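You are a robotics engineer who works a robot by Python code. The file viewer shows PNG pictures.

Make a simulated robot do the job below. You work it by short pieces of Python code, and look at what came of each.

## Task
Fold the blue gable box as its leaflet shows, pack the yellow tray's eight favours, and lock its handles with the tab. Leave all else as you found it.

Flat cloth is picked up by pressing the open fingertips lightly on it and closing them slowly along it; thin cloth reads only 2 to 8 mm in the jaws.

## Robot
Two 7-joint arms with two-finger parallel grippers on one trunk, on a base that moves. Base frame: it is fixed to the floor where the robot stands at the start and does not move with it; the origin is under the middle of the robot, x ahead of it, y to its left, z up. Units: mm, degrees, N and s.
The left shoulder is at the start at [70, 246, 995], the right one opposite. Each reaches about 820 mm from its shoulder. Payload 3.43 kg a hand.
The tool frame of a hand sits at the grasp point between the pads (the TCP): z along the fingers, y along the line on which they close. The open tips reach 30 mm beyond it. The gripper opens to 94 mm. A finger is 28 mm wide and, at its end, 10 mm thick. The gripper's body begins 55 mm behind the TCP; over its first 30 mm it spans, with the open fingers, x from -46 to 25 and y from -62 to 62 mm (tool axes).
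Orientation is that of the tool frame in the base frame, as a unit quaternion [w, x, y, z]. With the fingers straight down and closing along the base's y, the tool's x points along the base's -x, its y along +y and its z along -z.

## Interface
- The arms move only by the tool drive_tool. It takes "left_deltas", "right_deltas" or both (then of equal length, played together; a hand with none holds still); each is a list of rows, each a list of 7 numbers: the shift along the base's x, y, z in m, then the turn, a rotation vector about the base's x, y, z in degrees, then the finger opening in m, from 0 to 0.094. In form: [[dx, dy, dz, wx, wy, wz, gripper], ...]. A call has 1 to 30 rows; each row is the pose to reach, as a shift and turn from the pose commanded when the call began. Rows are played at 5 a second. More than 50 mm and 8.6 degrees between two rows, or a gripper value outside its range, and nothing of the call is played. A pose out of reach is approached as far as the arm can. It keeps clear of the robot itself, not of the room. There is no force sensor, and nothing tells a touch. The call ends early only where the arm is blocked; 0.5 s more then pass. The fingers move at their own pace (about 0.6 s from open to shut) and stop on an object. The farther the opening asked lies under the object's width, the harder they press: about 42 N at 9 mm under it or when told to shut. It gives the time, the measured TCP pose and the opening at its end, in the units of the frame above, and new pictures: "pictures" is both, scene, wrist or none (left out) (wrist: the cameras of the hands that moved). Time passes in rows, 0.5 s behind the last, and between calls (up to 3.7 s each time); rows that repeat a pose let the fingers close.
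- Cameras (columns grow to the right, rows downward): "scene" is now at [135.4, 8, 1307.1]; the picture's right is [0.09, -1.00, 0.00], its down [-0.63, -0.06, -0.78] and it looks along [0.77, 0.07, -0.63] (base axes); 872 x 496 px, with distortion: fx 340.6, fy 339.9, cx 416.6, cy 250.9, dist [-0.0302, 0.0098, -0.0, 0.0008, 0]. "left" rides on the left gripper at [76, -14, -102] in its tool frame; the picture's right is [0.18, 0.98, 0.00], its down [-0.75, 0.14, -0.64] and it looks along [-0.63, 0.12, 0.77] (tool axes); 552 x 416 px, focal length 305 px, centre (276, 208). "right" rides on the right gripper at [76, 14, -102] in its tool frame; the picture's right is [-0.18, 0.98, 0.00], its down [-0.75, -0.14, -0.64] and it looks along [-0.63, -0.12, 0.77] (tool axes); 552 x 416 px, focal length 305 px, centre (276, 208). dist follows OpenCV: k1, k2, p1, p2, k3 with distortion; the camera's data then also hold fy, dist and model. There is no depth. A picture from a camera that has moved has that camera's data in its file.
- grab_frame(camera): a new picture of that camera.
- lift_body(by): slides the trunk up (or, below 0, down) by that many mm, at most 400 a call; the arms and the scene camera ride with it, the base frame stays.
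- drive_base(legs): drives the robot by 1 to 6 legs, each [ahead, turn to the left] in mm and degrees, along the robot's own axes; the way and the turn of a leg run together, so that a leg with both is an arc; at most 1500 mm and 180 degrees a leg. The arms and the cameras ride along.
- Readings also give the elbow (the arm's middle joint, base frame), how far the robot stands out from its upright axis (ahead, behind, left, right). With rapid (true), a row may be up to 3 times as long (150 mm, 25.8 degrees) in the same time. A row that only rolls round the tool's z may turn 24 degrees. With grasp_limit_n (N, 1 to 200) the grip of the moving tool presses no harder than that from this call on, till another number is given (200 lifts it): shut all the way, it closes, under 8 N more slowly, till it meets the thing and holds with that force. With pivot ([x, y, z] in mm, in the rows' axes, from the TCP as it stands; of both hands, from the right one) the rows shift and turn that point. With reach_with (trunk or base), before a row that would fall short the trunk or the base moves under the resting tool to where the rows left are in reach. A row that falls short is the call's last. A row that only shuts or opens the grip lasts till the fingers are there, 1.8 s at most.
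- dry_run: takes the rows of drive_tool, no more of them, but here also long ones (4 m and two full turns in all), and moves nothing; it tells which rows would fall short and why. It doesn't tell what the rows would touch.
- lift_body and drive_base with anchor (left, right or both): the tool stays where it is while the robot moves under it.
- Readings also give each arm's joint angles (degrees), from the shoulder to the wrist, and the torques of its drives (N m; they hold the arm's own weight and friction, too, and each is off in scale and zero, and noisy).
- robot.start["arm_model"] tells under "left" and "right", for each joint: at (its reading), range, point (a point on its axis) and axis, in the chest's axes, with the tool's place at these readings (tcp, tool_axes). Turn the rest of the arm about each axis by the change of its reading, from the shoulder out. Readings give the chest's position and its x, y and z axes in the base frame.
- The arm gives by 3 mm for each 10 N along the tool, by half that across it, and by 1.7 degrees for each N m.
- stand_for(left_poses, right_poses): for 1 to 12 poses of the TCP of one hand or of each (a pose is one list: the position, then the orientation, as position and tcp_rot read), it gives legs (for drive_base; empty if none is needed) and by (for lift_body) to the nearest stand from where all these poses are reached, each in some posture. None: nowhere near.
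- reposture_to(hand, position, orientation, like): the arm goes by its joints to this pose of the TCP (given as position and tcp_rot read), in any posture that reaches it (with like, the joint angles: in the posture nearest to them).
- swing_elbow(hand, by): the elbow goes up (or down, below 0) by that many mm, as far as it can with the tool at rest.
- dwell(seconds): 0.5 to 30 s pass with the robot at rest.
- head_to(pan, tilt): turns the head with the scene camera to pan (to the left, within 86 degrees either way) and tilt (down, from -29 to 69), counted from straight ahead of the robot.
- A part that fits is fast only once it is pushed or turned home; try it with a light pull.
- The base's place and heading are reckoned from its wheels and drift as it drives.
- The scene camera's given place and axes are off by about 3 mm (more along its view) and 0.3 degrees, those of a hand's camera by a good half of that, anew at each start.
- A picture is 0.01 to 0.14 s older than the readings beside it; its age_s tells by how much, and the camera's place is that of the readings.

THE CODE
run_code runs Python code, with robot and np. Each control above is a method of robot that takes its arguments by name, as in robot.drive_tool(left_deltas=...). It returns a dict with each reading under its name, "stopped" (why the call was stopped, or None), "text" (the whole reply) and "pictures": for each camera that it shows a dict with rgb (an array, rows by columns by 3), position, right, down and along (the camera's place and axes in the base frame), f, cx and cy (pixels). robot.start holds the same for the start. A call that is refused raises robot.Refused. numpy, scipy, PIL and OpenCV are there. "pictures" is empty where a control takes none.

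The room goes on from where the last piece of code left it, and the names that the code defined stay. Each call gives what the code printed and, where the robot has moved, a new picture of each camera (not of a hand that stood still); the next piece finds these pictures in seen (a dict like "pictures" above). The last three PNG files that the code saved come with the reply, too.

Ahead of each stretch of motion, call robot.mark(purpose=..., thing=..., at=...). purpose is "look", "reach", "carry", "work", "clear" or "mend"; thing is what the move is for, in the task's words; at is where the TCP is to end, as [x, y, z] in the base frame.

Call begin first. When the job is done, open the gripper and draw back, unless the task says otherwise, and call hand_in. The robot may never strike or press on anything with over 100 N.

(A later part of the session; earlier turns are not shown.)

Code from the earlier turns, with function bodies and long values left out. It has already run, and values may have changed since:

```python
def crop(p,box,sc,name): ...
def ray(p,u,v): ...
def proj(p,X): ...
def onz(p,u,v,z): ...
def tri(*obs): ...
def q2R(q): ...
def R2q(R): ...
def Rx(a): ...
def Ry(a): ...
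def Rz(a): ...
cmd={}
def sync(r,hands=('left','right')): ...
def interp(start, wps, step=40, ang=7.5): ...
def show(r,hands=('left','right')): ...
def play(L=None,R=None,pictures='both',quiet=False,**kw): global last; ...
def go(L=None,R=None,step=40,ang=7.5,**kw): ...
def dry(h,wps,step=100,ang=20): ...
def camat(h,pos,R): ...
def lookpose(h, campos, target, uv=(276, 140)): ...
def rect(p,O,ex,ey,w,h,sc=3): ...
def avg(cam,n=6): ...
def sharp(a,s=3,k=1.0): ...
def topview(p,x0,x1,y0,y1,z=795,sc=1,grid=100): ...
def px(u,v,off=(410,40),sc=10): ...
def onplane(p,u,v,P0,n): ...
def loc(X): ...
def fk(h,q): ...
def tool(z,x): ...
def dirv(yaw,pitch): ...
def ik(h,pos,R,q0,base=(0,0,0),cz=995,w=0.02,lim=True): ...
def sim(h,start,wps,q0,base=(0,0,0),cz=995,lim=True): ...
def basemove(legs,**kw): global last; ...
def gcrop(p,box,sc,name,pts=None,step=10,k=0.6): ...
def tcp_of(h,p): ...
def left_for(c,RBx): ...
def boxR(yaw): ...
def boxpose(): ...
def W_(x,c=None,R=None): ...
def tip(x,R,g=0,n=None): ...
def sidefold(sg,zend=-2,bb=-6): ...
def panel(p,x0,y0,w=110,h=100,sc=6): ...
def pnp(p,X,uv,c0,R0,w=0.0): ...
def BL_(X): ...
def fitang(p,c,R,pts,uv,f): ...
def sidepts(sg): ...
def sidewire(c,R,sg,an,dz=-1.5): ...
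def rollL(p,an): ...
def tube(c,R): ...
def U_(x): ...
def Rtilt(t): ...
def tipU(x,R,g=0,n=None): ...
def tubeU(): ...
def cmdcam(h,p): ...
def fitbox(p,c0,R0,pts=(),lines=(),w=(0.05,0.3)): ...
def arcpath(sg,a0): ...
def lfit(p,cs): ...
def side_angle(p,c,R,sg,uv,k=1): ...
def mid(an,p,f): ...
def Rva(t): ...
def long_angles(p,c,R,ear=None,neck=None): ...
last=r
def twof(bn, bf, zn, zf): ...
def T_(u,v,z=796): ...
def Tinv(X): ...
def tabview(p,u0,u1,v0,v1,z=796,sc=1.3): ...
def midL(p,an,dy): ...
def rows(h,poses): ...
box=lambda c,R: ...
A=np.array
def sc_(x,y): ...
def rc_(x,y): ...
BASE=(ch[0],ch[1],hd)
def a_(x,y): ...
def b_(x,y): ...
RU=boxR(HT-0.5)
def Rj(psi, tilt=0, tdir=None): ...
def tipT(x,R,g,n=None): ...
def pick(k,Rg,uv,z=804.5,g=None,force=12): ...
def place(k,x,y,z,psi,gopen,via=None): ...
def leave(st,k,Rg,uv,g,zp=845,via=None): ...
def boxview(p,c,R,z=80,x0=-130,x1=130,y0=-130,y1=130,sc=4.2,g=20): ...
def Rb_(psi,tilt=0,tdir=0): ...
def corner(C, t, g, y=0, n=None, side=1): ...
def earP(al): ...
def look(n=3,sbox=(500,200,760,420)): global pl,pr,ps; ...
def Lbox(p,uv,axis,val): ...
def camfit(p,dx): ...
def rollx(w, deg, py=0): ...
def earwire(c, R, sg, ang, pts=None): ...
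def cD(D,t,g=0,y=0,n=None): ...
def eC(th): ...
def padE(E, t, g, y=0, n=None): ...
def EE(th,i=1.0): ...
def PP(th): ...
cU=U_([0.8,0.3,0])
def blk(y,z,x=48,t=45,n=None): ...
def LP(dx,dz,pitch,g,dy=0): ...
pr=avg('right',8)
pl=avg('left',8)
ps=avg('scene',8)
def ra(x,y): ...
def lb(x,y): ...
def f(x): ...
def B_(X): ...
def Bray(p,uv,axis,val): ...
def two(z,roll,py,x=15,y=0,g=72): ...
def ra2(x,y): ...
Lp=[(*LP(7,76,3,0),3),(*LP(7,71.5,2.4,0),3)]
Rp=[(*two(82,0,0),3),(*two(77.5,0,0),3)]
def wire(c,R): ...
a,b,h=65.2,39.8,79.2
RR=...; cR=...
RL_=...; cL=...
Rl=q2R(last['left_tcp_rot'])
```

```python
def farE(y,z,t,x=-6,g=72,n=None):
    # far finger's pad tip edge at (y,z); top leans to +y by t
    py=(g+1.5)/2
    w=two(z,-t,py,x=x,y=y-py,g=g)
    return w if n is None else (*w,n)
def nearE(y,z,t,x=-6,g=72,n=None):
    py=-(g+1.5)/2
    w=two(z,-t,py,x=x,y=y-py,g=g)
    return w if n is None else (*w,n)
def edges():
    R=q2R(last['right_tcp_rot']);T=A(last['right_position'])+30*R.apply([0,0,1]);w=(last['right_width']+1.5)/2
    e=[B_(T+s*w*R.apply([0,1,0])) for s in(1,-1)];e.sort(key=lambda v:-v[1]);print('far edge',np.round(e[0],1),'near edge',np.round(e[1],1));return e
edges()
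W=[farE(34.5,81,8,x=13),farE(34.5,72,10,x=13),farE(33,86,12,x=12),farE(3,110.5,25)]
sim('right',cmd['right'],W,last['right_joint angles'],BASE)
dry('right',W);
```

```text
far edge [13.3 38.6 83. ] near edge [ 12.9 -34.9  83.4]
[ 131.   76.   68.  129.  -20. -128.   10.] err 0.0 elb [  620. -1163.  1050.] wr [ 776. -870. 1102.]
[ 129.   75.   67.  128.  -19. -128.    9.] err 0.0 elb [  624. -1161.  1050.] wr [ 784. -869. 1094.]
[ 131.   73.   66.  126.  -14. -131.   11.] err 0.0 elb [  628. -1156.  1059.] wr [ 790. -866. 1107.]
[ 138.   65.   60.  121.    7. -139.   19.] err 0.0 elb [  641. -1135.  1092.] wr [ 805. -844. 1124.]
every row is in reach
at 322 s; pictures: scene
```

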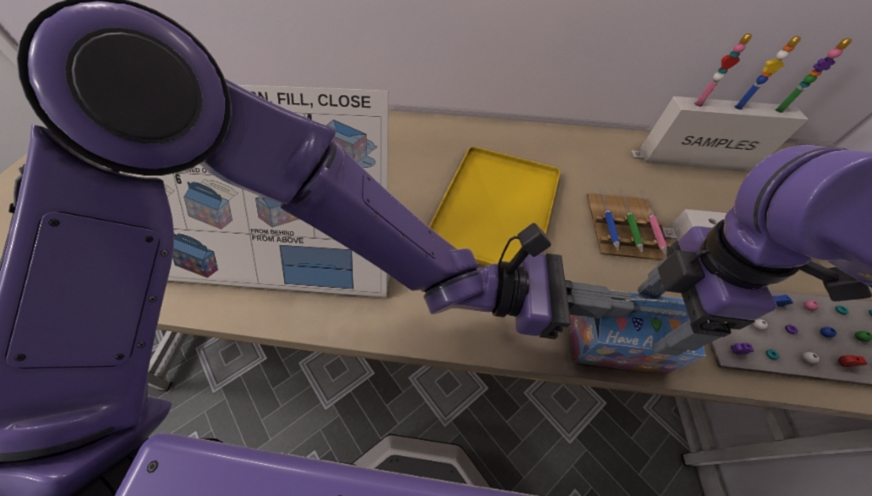

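```python
robot.mark(purpose='work',thing='front roof crease of the blue gable box',at=[float(v) for v in farE(33,71.5,10,x=13)[0]])
go(R=[farE(35,82,6,x=13,n=2),farE(35,78.5,10,x=13,n=1),farE(33,71.5,10,x=13,n=2),farE(33,71.5,10,x=13,n=5)],pictures='both')
edges();print(last['right_joint torques'],last['left_joint torques'])
P1=last['pictures']
gcrop(P1['right'],(0,0,552,416),2,'d.png',step=20)
robot.mark(purpose='reach',thing='locking tab of the handle',at=[float(v) for v in farE(3.5,110.5,25)[0]])
go(R=[farE(33,88,12,x=12,n=2),farE(12,108,22,x=-2,n=3),farE(3.5,110.5,25,n=2)],pictures='none')
look(3);edges()
```

```text
right [753.5, -875.6, 915.3] w 72.1 z [-0.14, -0.04, -0.99] x [0.24, -0.97, 0.0] J [130.8, 75.1, 67.3, 128.0, -18.9, -128.5, 9.9] elb [623.4, -1159.4, 1048.9] err [3.08 1.39 9.37]
t 324.1 stopped None chest [342.8, -694.1, 994.2] base [346.5, -695.8, 14.2]
far edge [12.7 37.2 81.6] near edge [ 12.3 -35.5  92.6]
[3.16, -2.84, 0.84, 1.45, 0.99, 0.47, -0.02] [10.85, 6.94, 3.65, -1.92, -0.02, -0.63, 0.07]
right [729.3, -861.8, 954.1] w 72.1 z [-0.41, -0.11, -0.9] x [0.24, -0.97, 0.0] J [138.2, 64.4, 59.9, 119.7, 8.0, -139.6, 18.8] elb [642.3, -1130.0, 1097.1] err [2.08 1.42 2.38]
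t 326.1 stopped None chest [344.6, -695.1, 994.4] base [346.5, -695.8, 14.2]
right tip in box [ -6.8 -27.5 128.5] cmd [ -6.  -29.8 126. ]
TQ R [12.93, -3.66, 5.64, -3.93, 0.36, 0.21, 0.11] L [10.15, 5.59, 2.62, -2.06, 0.25, -0.3, 0.09] wL 1.0
far edge [ -6.6   5.8 112.8] near edge [ -7.  -60.8 144.1]
at 326 s; pictures: scene, right, a.png, b.png, c.png
```

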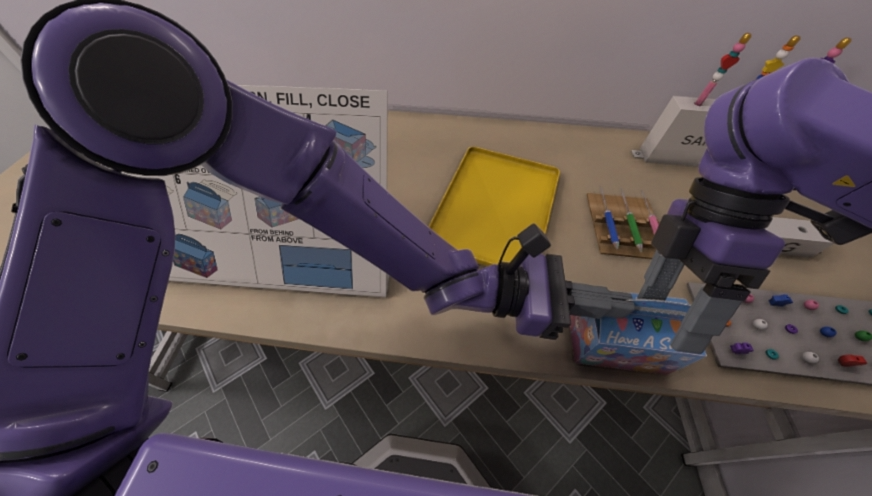

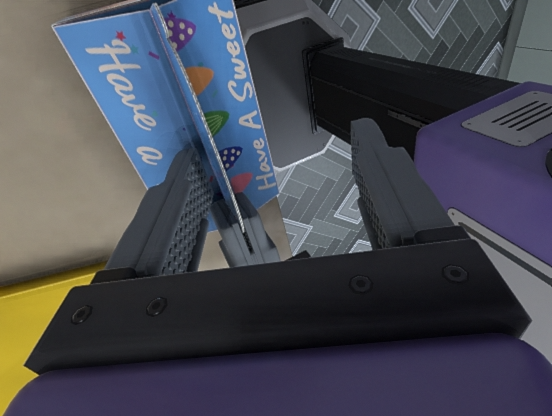

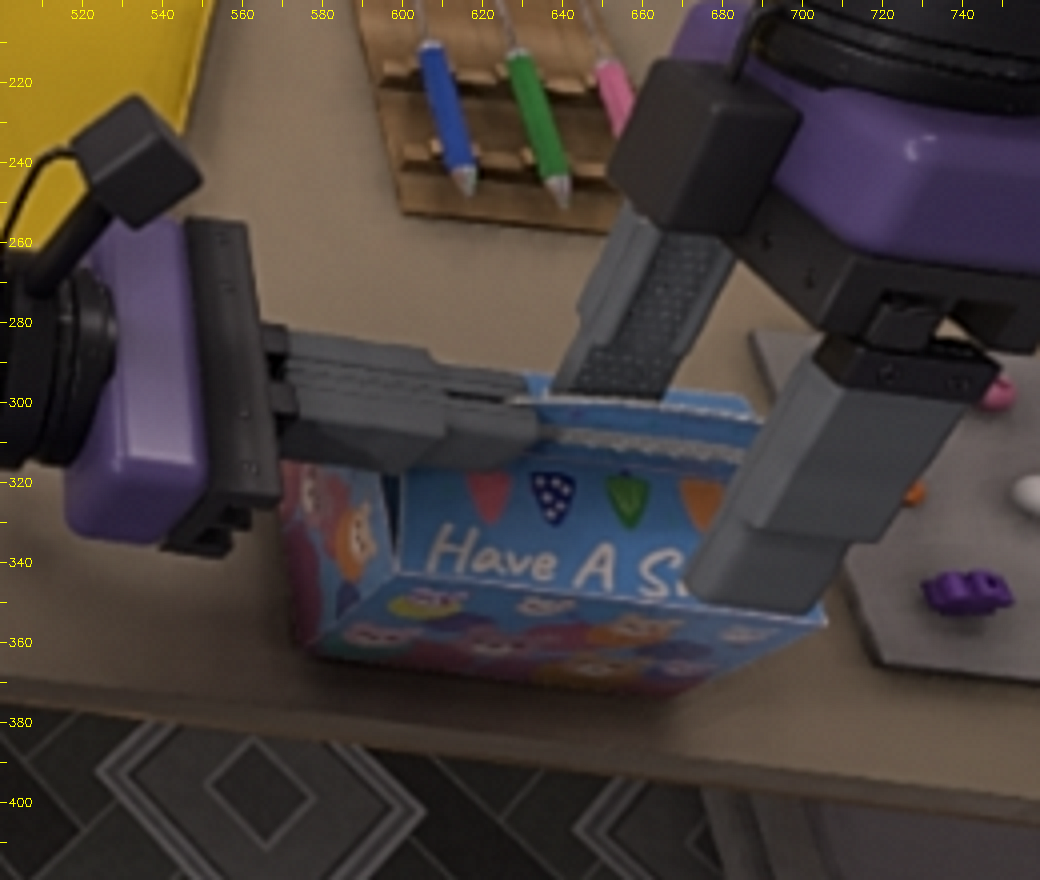

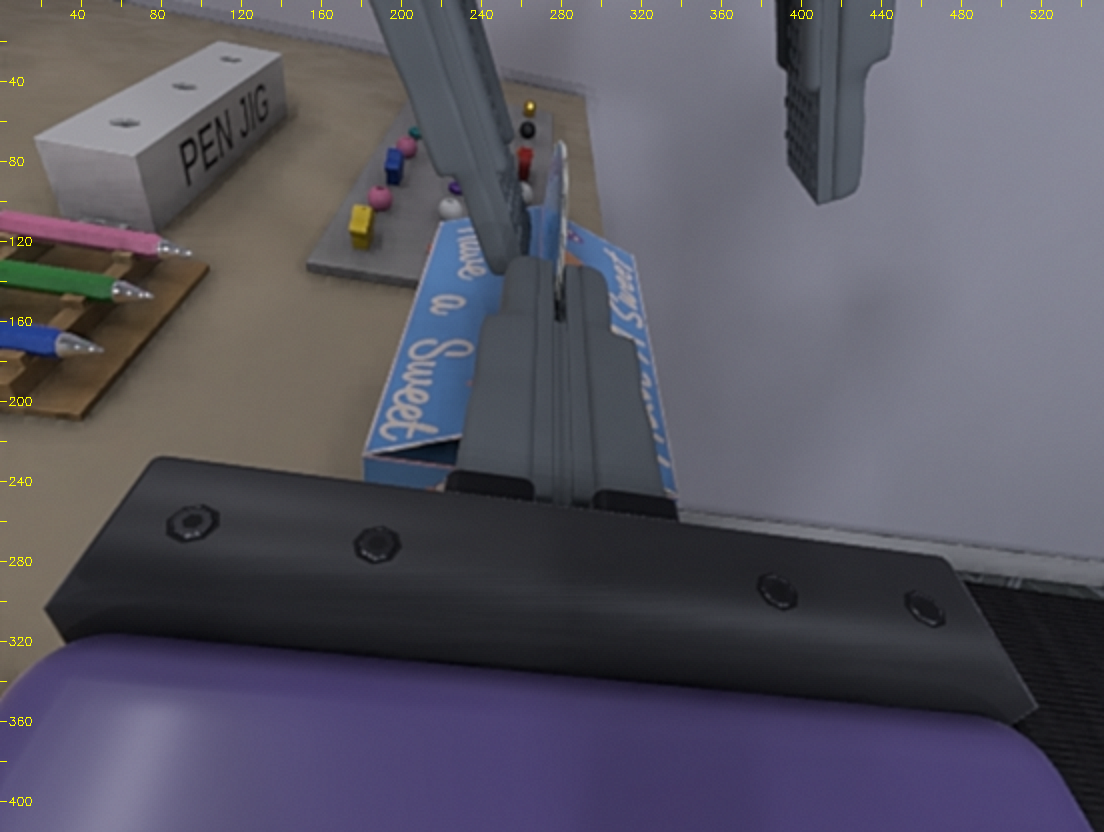

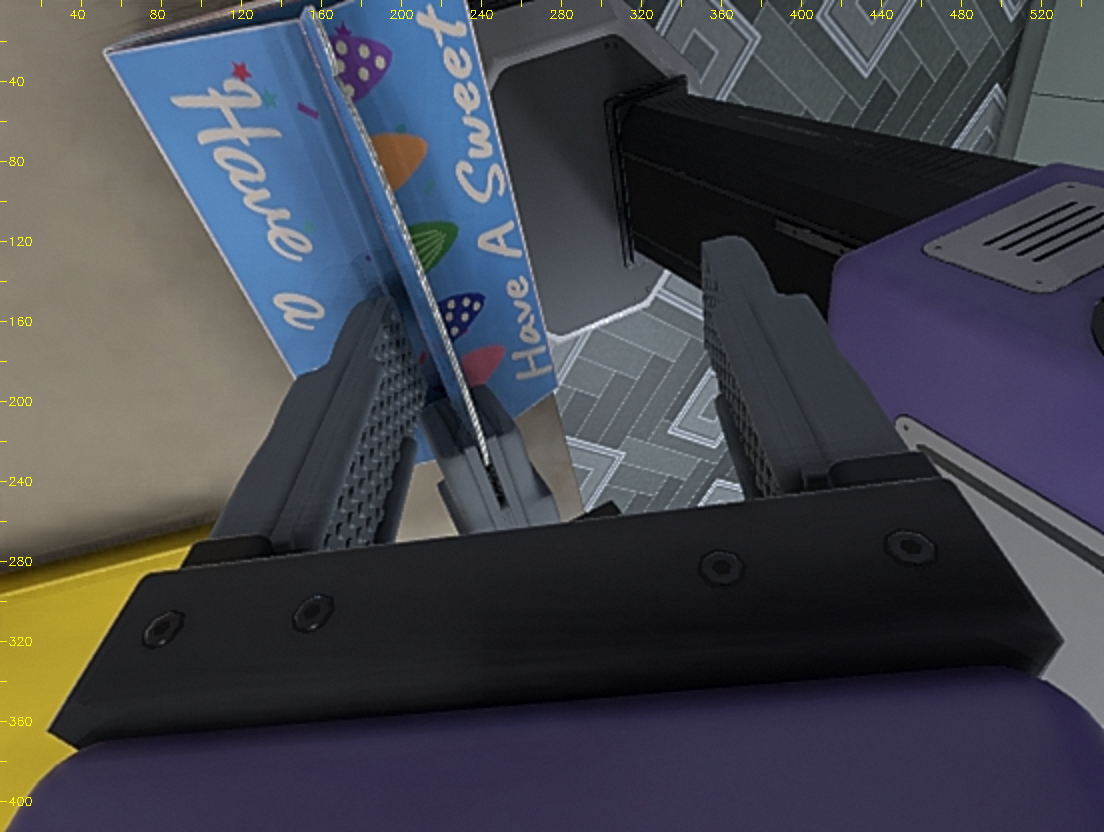

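```python
R83,L83,S83=pr,pl,ps
gcrop(pr,(130,0,290,250),5,'a.png')
gcrop(pl,(220,50,320,170),9,'b.png')
gcrop(ps,(610,280,700,335),13,'c.png')
```

```text
at 326 s; pictures: a.png, b.png, c.png
```

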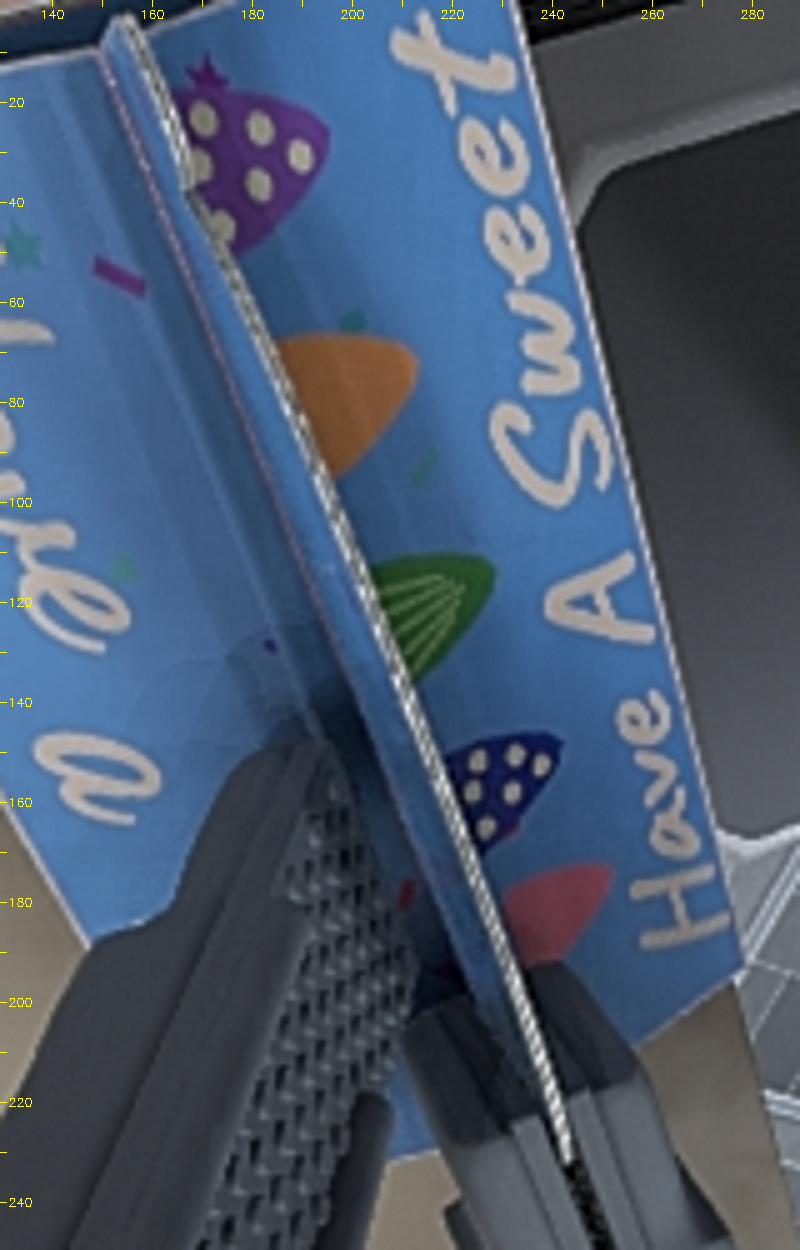

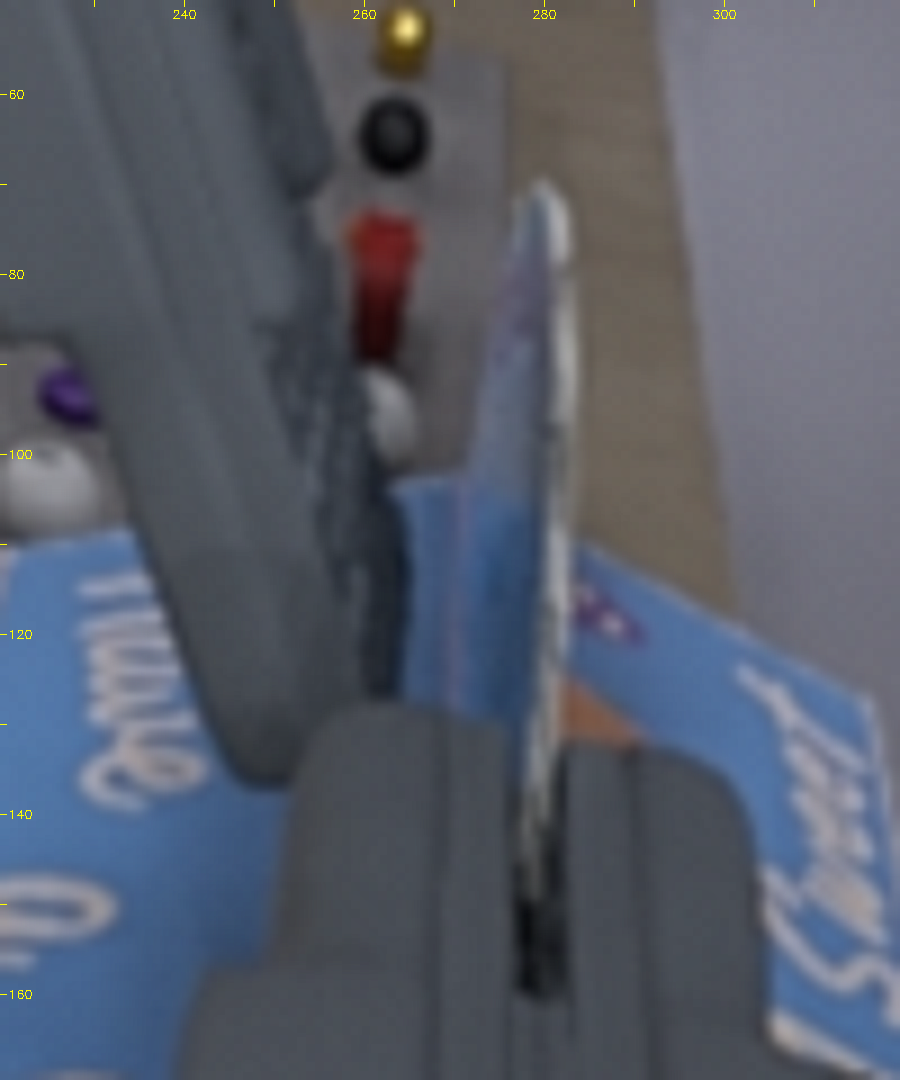

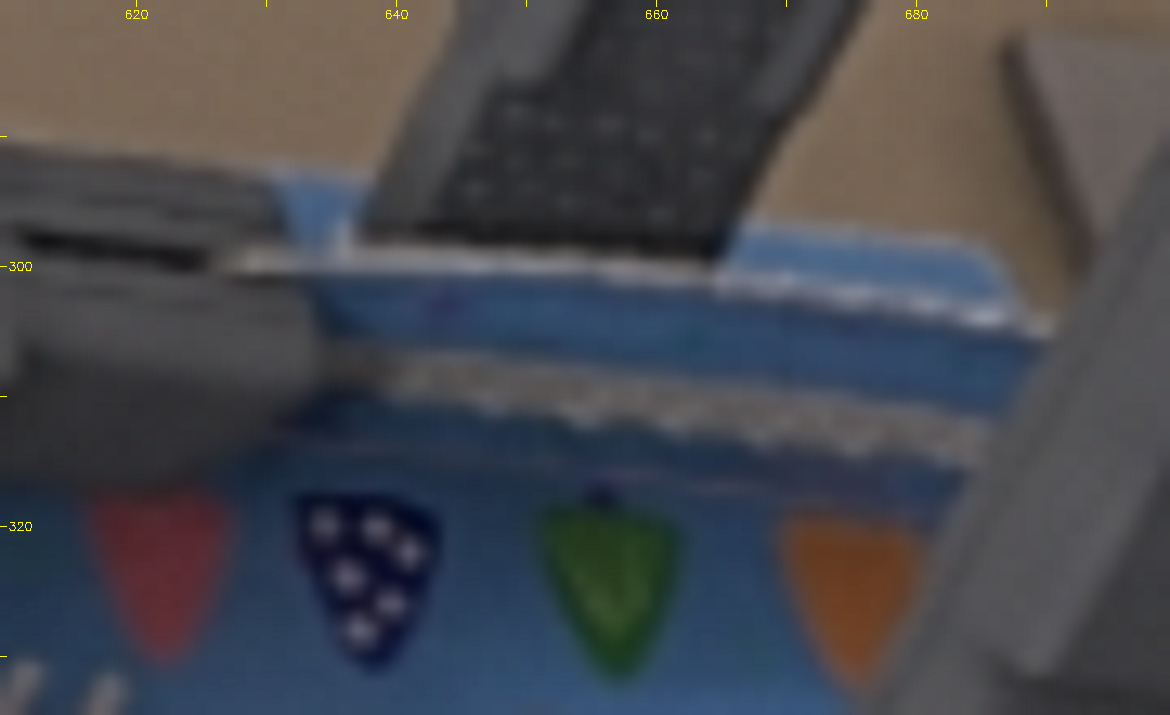

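```python
def Xray(p,c,R,uv,axis,val):
    o_,d=ray(p,*uv);o_=R.inv().apply(o_-c);d=R.inv().apply(d);return np.round(o_+d*(val-o_[axis])/d[axis],1)
cR2,RR2=fitbox(pr,cR,RR,pts=[((a,b,h),(52,25.3)),((-a,-b,h),(278,194))],lines=[((a,b,h),(-a,b,h),(147,188)),((a,-b,h),(-a,-b,h),(233,2)),((a,0.6,94),(-a,0.6,94),(150.3,11)),((a,0.6,94),(-a,0.6,94),(205,152))])
e=edges()
print('finger in true box frame (right cam)',RR2.inv().apply(U_(e[0])-cR2))
print('box centre line in reading frame at x=-6:',B_(cR2+RR2.apply([-4,0,105.2])))
for x in (5,7,9): print(x,Xray(pl,cL,RL_,(264.7,108),0,x))
print('ridge',Xray(pl,cL,RL_,(270.8,104),2,94),Xray(pl,cL,RL_,(270,128),2,94))
print('handle top',Xray(pl,cL,RL_,(281,100),2,129.7),Xray(pl,cL,RL_,(280,130),2,129.7))
print('outer low corner',Xray(pl,cL,RL_,(248,137),0,-15))
for uv in((660,307.2),(660,312.3),(660,316.2),(660,300)): print(uv,Bray(ps,uv,1,0.5))
```

```text
shift [ 0.92 -0.69 -1.38] turn [-0.93 -0.43 -0.5 ] res [ 0.2  -0.01  0.25 -0.32 -0.54  0.01 -0.03  0.  ]
far edge [ -6.6   5.8 112.8] near edge [ -7.  -60.8 144.1]
finger in true box frame (right cam) [ -3.93   5.9  113.29]
box centre line in reading frame at x=-6: [ -6.63  -0.3  104.81]
5 [  5.    6.1 117.2]
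7 [  7.    6.  116.3]
9 [  9.    5.9 115.4]
ridge [66.7 -0.  94. ] [27.  -0.4 94. ]
handle top [-10.   -1.1 129.7] [-42.9  -0.7 129.7]
outer low corner [-15.   13.1 108. ]
(660, 307.2) [ -4.6   0.5 114.4]
(660, 312.3) [  2.2   0.5 102.2]
(660, 316.2) [ 7.7  0.5 92.5]
(660, 300) [-13.7   0.5 130.7]
at 326 s; pictures: none, as the robot has not moved
```

```python
robot.mark(purpose='work',thing='locking tab, pushed through the back handle',at=[float(v) for v in farE(-6.6,104.3,25)[0]])
go(R=[farE(-3.9,109.7,25,n=4),farE(-6.6,104.3,25,n=4)],pictures='none')
look(3);edges()
gcrop(pr,(130,0,330,270),4.5,'a.png')
gcrop(pl,(220,50,320,170),9,'b.png')
gcrop(ps,(610,280,700,335),13,'c.png')
```

```text
right [720.0, -864.5, 952.2] w 72.1 z [-0.4, -0.11, -0.91] x [0.24, -0.97, 0.01] J [136.9, 66.8, 62.0, 122.3, 7.1, -140.0, 20.8] elb [637.3, -1139.1, 1086.1] err [2.58 1.18 6.68]
t 327.8 stopped None chest [344.4, -695.2, 994.9] base [346.5, -695.8, 14.2]
right tip in box [ -6.4 -36.9 126.4] cmd [ -6.  -39.9 119.8]
TQ R [8.27, -3.1, 4.14, 0.04, 0.8, 0.62, 0.01] L [9.87, 6.91, 1.68, -2.91, 0.56, -0.12, 0.13] wL 1.0
far edge [ -6.1  -3.5 111.1] near edge [ -6.7 -70.4 141.8]
at 328 s; pictures: scene, right, left, a.png, b.png, c.png
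```

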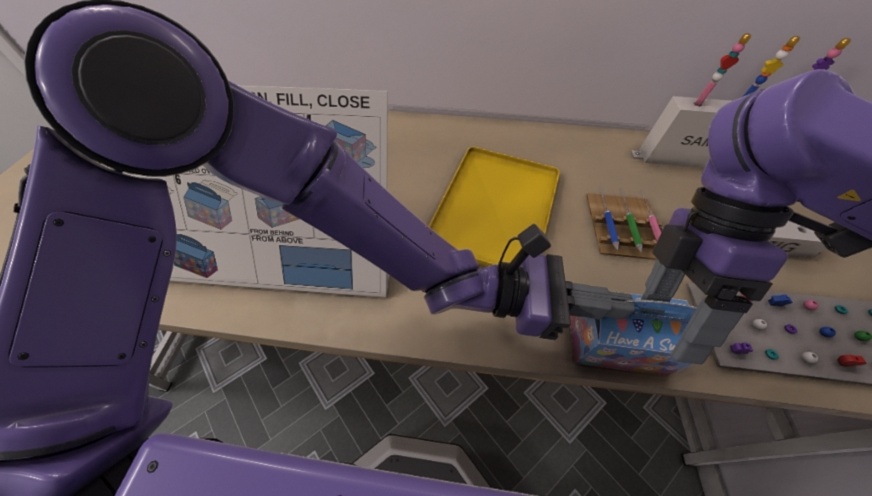

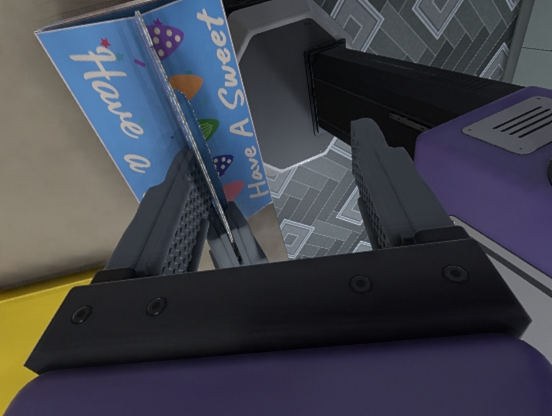

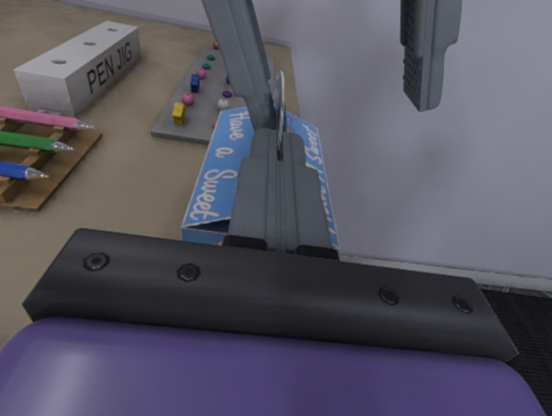

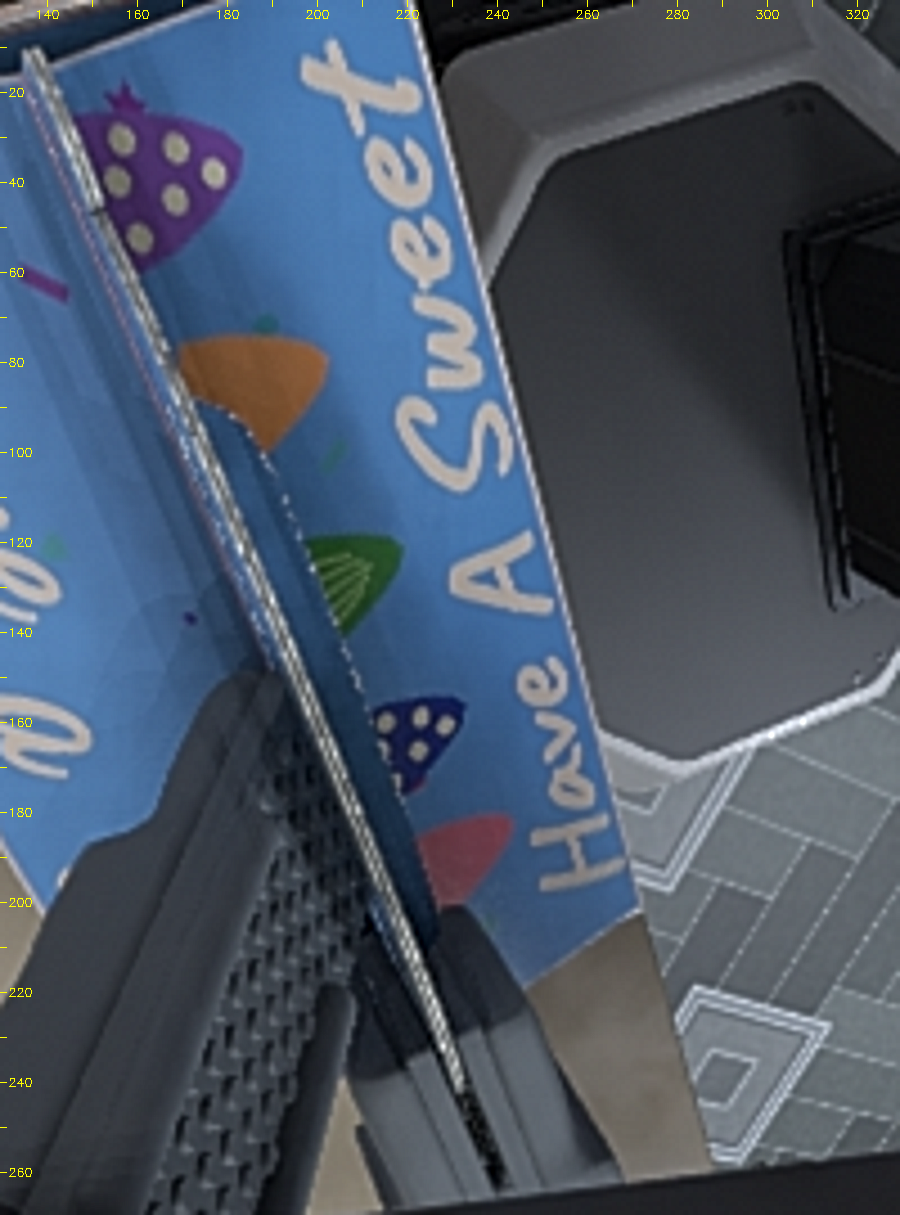

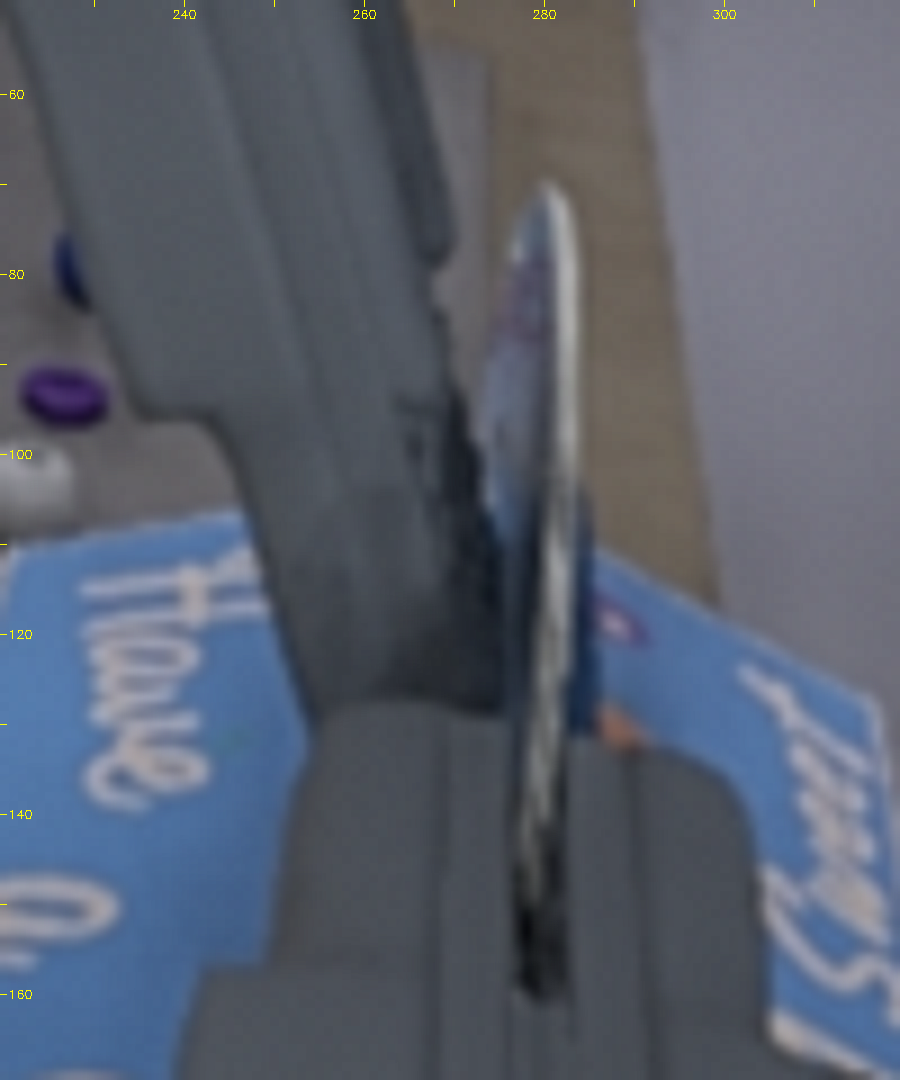

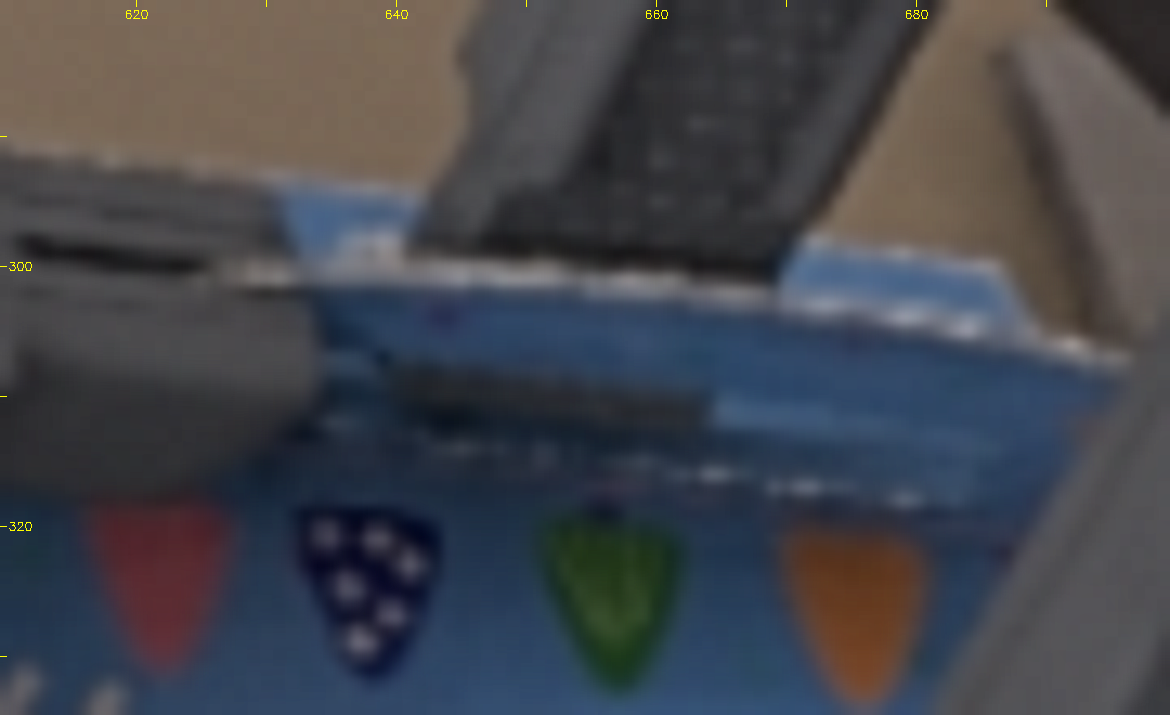

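```python
R84,L84,S84=pr,pl,ps
ps=avg('scene',10)
def yz(p,uv,c=None,R=None):
    o_,d=ray(p,*uv);o_=B_(o_);d=RU.inv().apply(d);return o_[1:],d[1:]/np.linalg.norm(d[1:])
def off(p,uv,P):
    o_,d=yz(p,uv);v=A(P)-o_;return d[0]*v[1]-d[1]*v[0],d
def tabang(p,ref_uv,refP,tip_uv,H=(0,105.2),Lt=7.7):
    o0,d=off(p,ref_uv,refP);r=[]
    for ph in range(0,181,10):
        P=A(H)+Lt*A([-np.sin(np.radians(ph)),np.cos(np.radians(ph))]);r.append((ph,round(float(off(p,tip_uv,P)[0]-o0),1)))
    print('view',np.round(d,2),r)
tabang(ps,(660,301.5),(-0.3,129.7),(664,316))
tabang(ps,(657,317),(-1,93.7),(664,316))
tabang(ps,(660,309.5),(-1,113),(664,316))
tabang(pr,(195.5,150),(-0.3,129.7),(207,144))
gcrop(ps,(610,280,700,335),13,'c.png')
```

```text
view [ 0.53 -0.85] [(0, 8.4), (10, 7.1), (20, 5.8), (30, 4.5), (40, 3.2), (50, 1.9), (60, 0.7), (70, -0.4), (80, -1.4), (90, -2.2), (100, -2.7), (110, -3.1), (120, -3.2), (130, -3.1), (140, -2.7), (150, -2.1), (160, -1.4), (170, -0.4), (180, 0.7)]
view [ 0.49 -0.87] [(0, 8.1), (10, 6.9), (20, 5.6), (30, 4.3), (40, 2.9), (50, 1.6), (60, 0.4), (70, -0.7), (80, -1.6), (90, -2.4), (100, -3.0), (110, -3.3), (120, -3.4), (130, -3.3), (140, -3.0), (150, -2.4), (160, -1.6), (170, -0.7), (180, 0.4)]
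view [ 0.51 -0.86] [(0, 8.1), (10, 6.9), (20, 5.6), (30, 4.3), (40, 2.9), (50, 1.6), (60, 0.4), (70, -0.7), (80, -1.6), (90, -2.4), (100, -3.0), (110, -3.3), (120, -3.4), (130, -3.3), (140, -3.0), (150, -2.4), (160, -1.6), (170, -0.7), (180, 0.4)]
view [-0.05 -1.  ] [(0, 7.2), (10, 5.9), (20, 4.6), (30, 3.4), (40, 2.4), (50, 1.6), (60, 0.9), (70, 0.4), (80, 0.2), (90, 0.2), (100, 0.5), (110, 0.9), (120, 1.6), (130, 2.5), (140, 3.5), (150, 4.7), (160, 5.9), (170, 7.2), (180, 8.6)]
at 328 s; pictures: c.png
```

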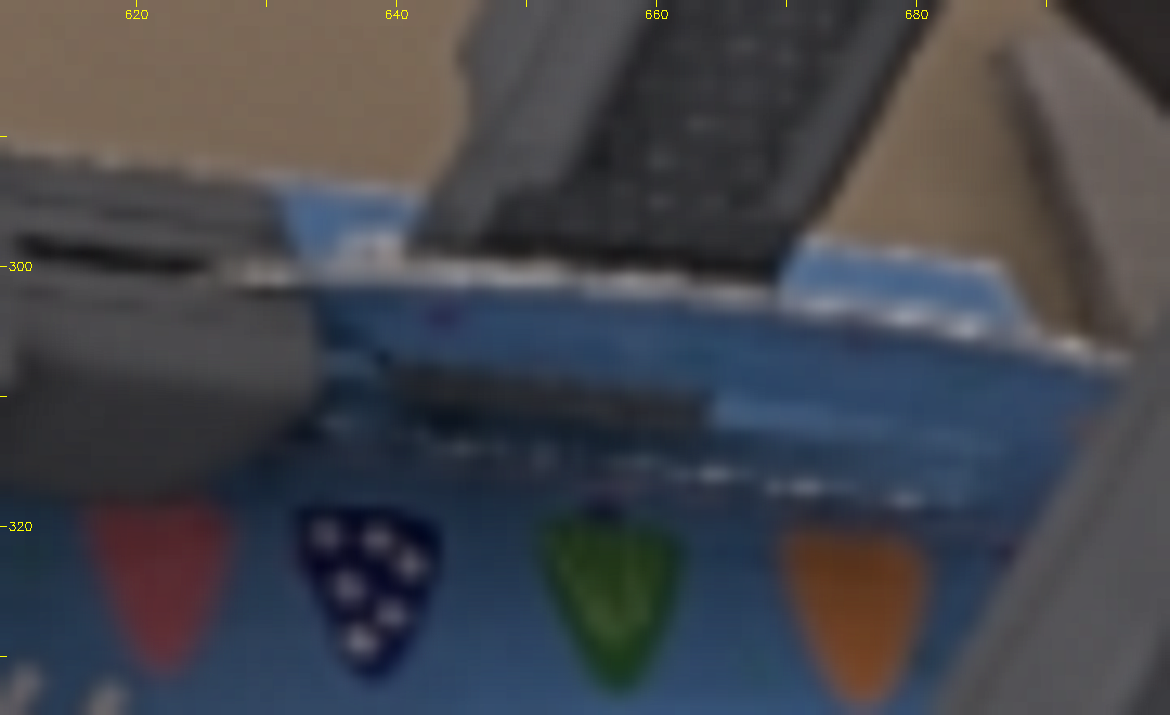

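```python
robot.mark(purpose='work',thing='crease of the locking tab',at=[float(v) for v in farE(-7.8,101.3,25)[0]])
go(R=[farE(-7.8,101.3,25,n=2),farE(-7.8,101.3,25,n=4)],pictures='none')
look(5);edges()
gcrop(pr,(130,0,330,270),4.5,'a.png')
gcrop(pl,(220,50,320,170),9,'b.png')
gcrop(ps,(610,280,700,335),13,'c.png')
```

```text
right [719.1, -866.0, 949.7] w 71.6 z [-0.39, -0.1, -0.91] x [0.24, -0.97, 0.0] J [136.8, 67.3, 62.3, 122.8, 6.3, -139.6, 20.5] elb [636.9, -1138.1, 1084.9] err [ 2.84 -0.02  7.18]
t 329.1 stopped None chest [343.4, -696.4, 995.5] base [346.5, -695.8, 14.2]
right tip in box [ -5.3 -37.9 123.8] cmd [ -6.  -41.1 116.8]
TQ R [5.85, -2.92, 2.24, 1.21, 0.55, 0.43, 0.08] L [10.32, 8.59, 1.82, -2.67, 0.65, -0.14, 0.11] wL 1.0
far edge [ -5.   -4.5 108.9] near edge [ -5.5 -71.3 138.6]
at 330 s; pictures: scene, a.png, b.png, c.png
```

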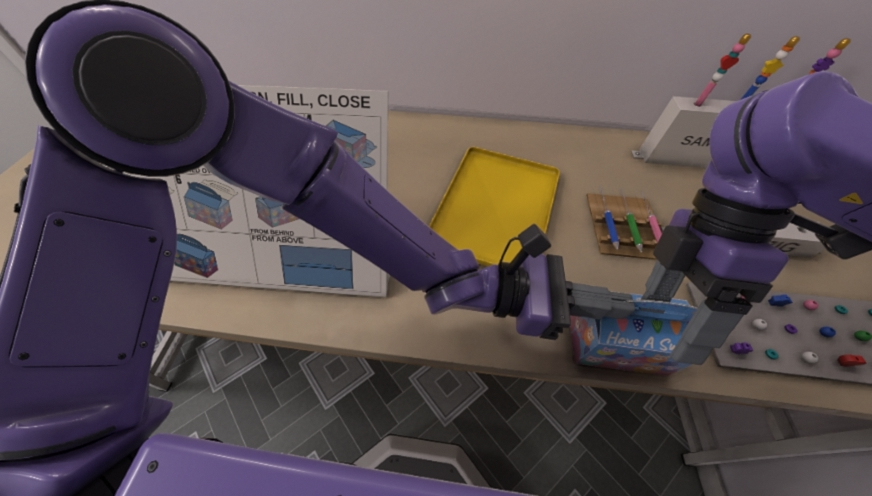

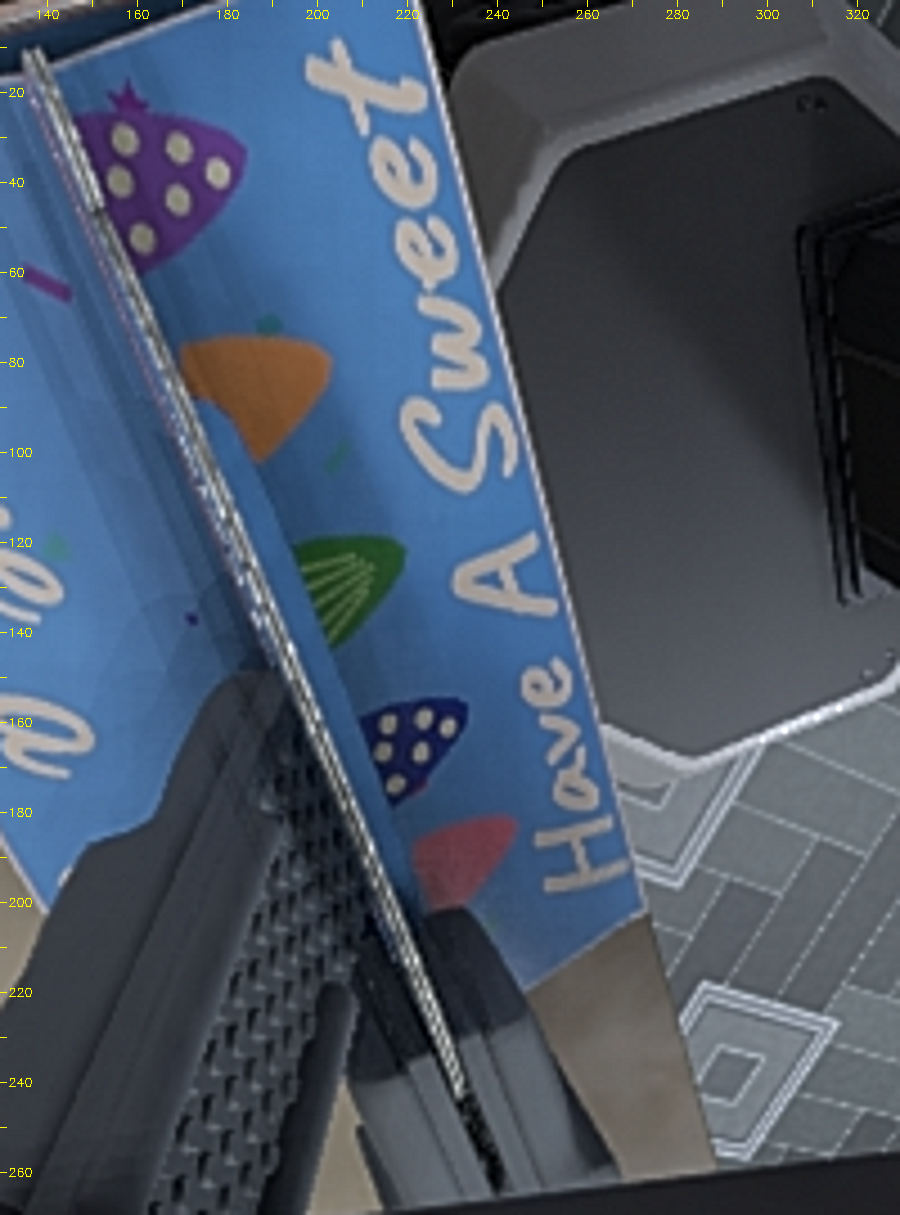

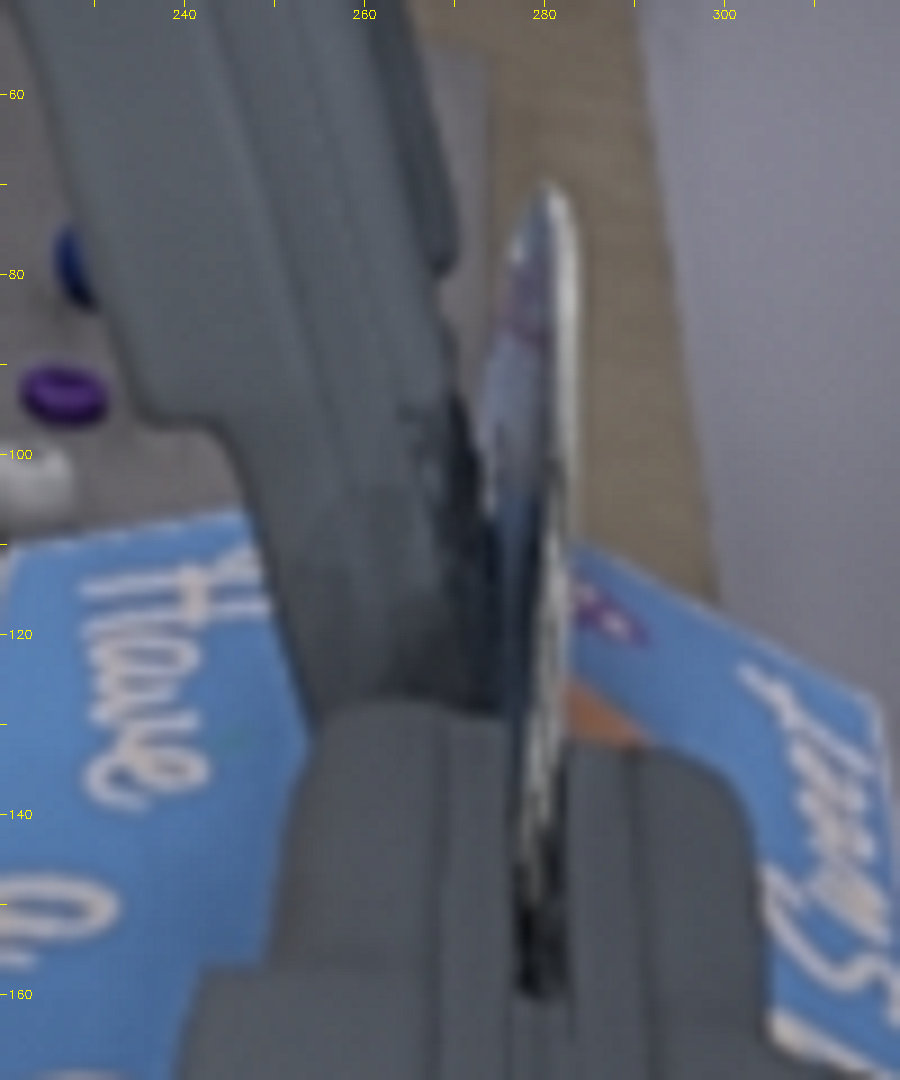

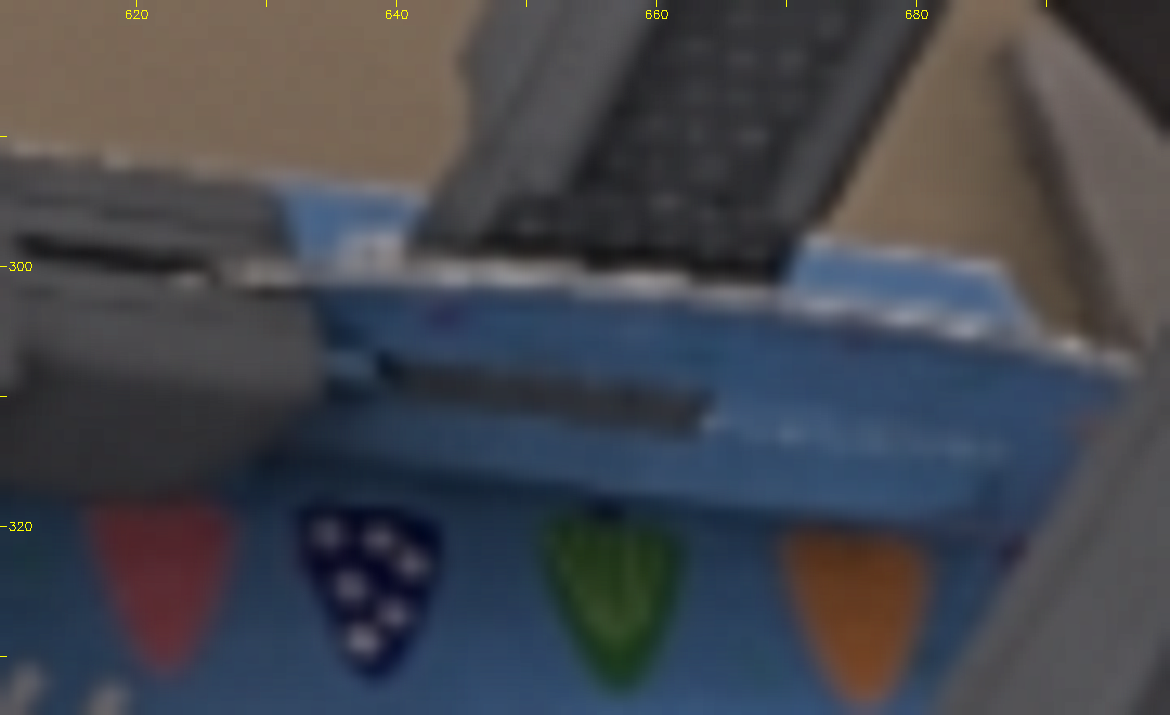

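```python
R85,L85,S85=pr,pl,ps
tabang(ps,(660,301.5),(-0.3,129.7),(664,318.4))
tabang(pr,(195.5,150),(-0.3,129.7),(203.5,144))
robot.mark(purpose='clear',thing='locking tab',at=[float(v) for v in two(116,0,0,x=-4)[0]])
go(R=[farE(-2.5,107,25,n=2),farE(9,112,22,n=2),(*two(116,0,0,x=-4),4)],pictures='none')
look(6);edges()
gcrop(pr,(200,0,380,270),4.5,'a.png')
gcrop(pl,(220,50,320,170),9,'b.png')
gcrop(ps,(610,280,700,335),13,'c.png')
```

```text
view [ 0.53 -0.85] [(0, 11.3), (10, 10.0), (20, 8.7), (30, 7.4), (40, 6.1), (50, 4.8), (60, 3.6), (70, 2.5), (80, 1.5), (90, 0.8), (100, 0.2), (110, -0.1), (120, -0.2), (130, -0.1), (140, 0.3), (150, 0.8), (160, 1.6), (170, 2.6), (180, 3.7)]
view [-0.04 -1.  ] [(0, 5.4), (10, 4.1), (20, 2.9), (30, 1.7), (40, 0.6), (50, -0.2), (60, -0.9), (70, -1.4), (80, -1.7), (90, -1.7), (100, -1.5), (110, -1.0), (120, -0.4), (130, 0.5), (140, 1.5), (150, 2.6), (160, 3.9), (170, 5.2), (180, 6.6)]
right [744.7, -859.2, 946.6] w 72.0 z [-0.01, -0.0, -1.0] x [0.24, -0.97, 0.0] J [135.4, 74.7, 70.7, 131.7, -20.0, -126.2, 12.6] elb [618.2, -1161.5, 1062.8] err [0.38 1.79 2.1 ]
t 331.7 stopped None chest [343.8, -696.9, 995.5] base [346.5, -695.8, 14.2]
right tip in box [ -5.6   0.6 118.1] cmd [ -4.  -0. 116.]
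TQ R [9.73, -3.16, 5.74, -3.49, -0.05, 0.21, 0.02] L [9.72, 6.84, 1.98, -2.35, 0.42, -0.23, 0.04] wL 1.0
far edge [ -5.3  37.4 117.9] near edge [ -5.8 -36.1 118.3]
at 332 s; pictures: scene, right, a.png, b.png, c.png
```

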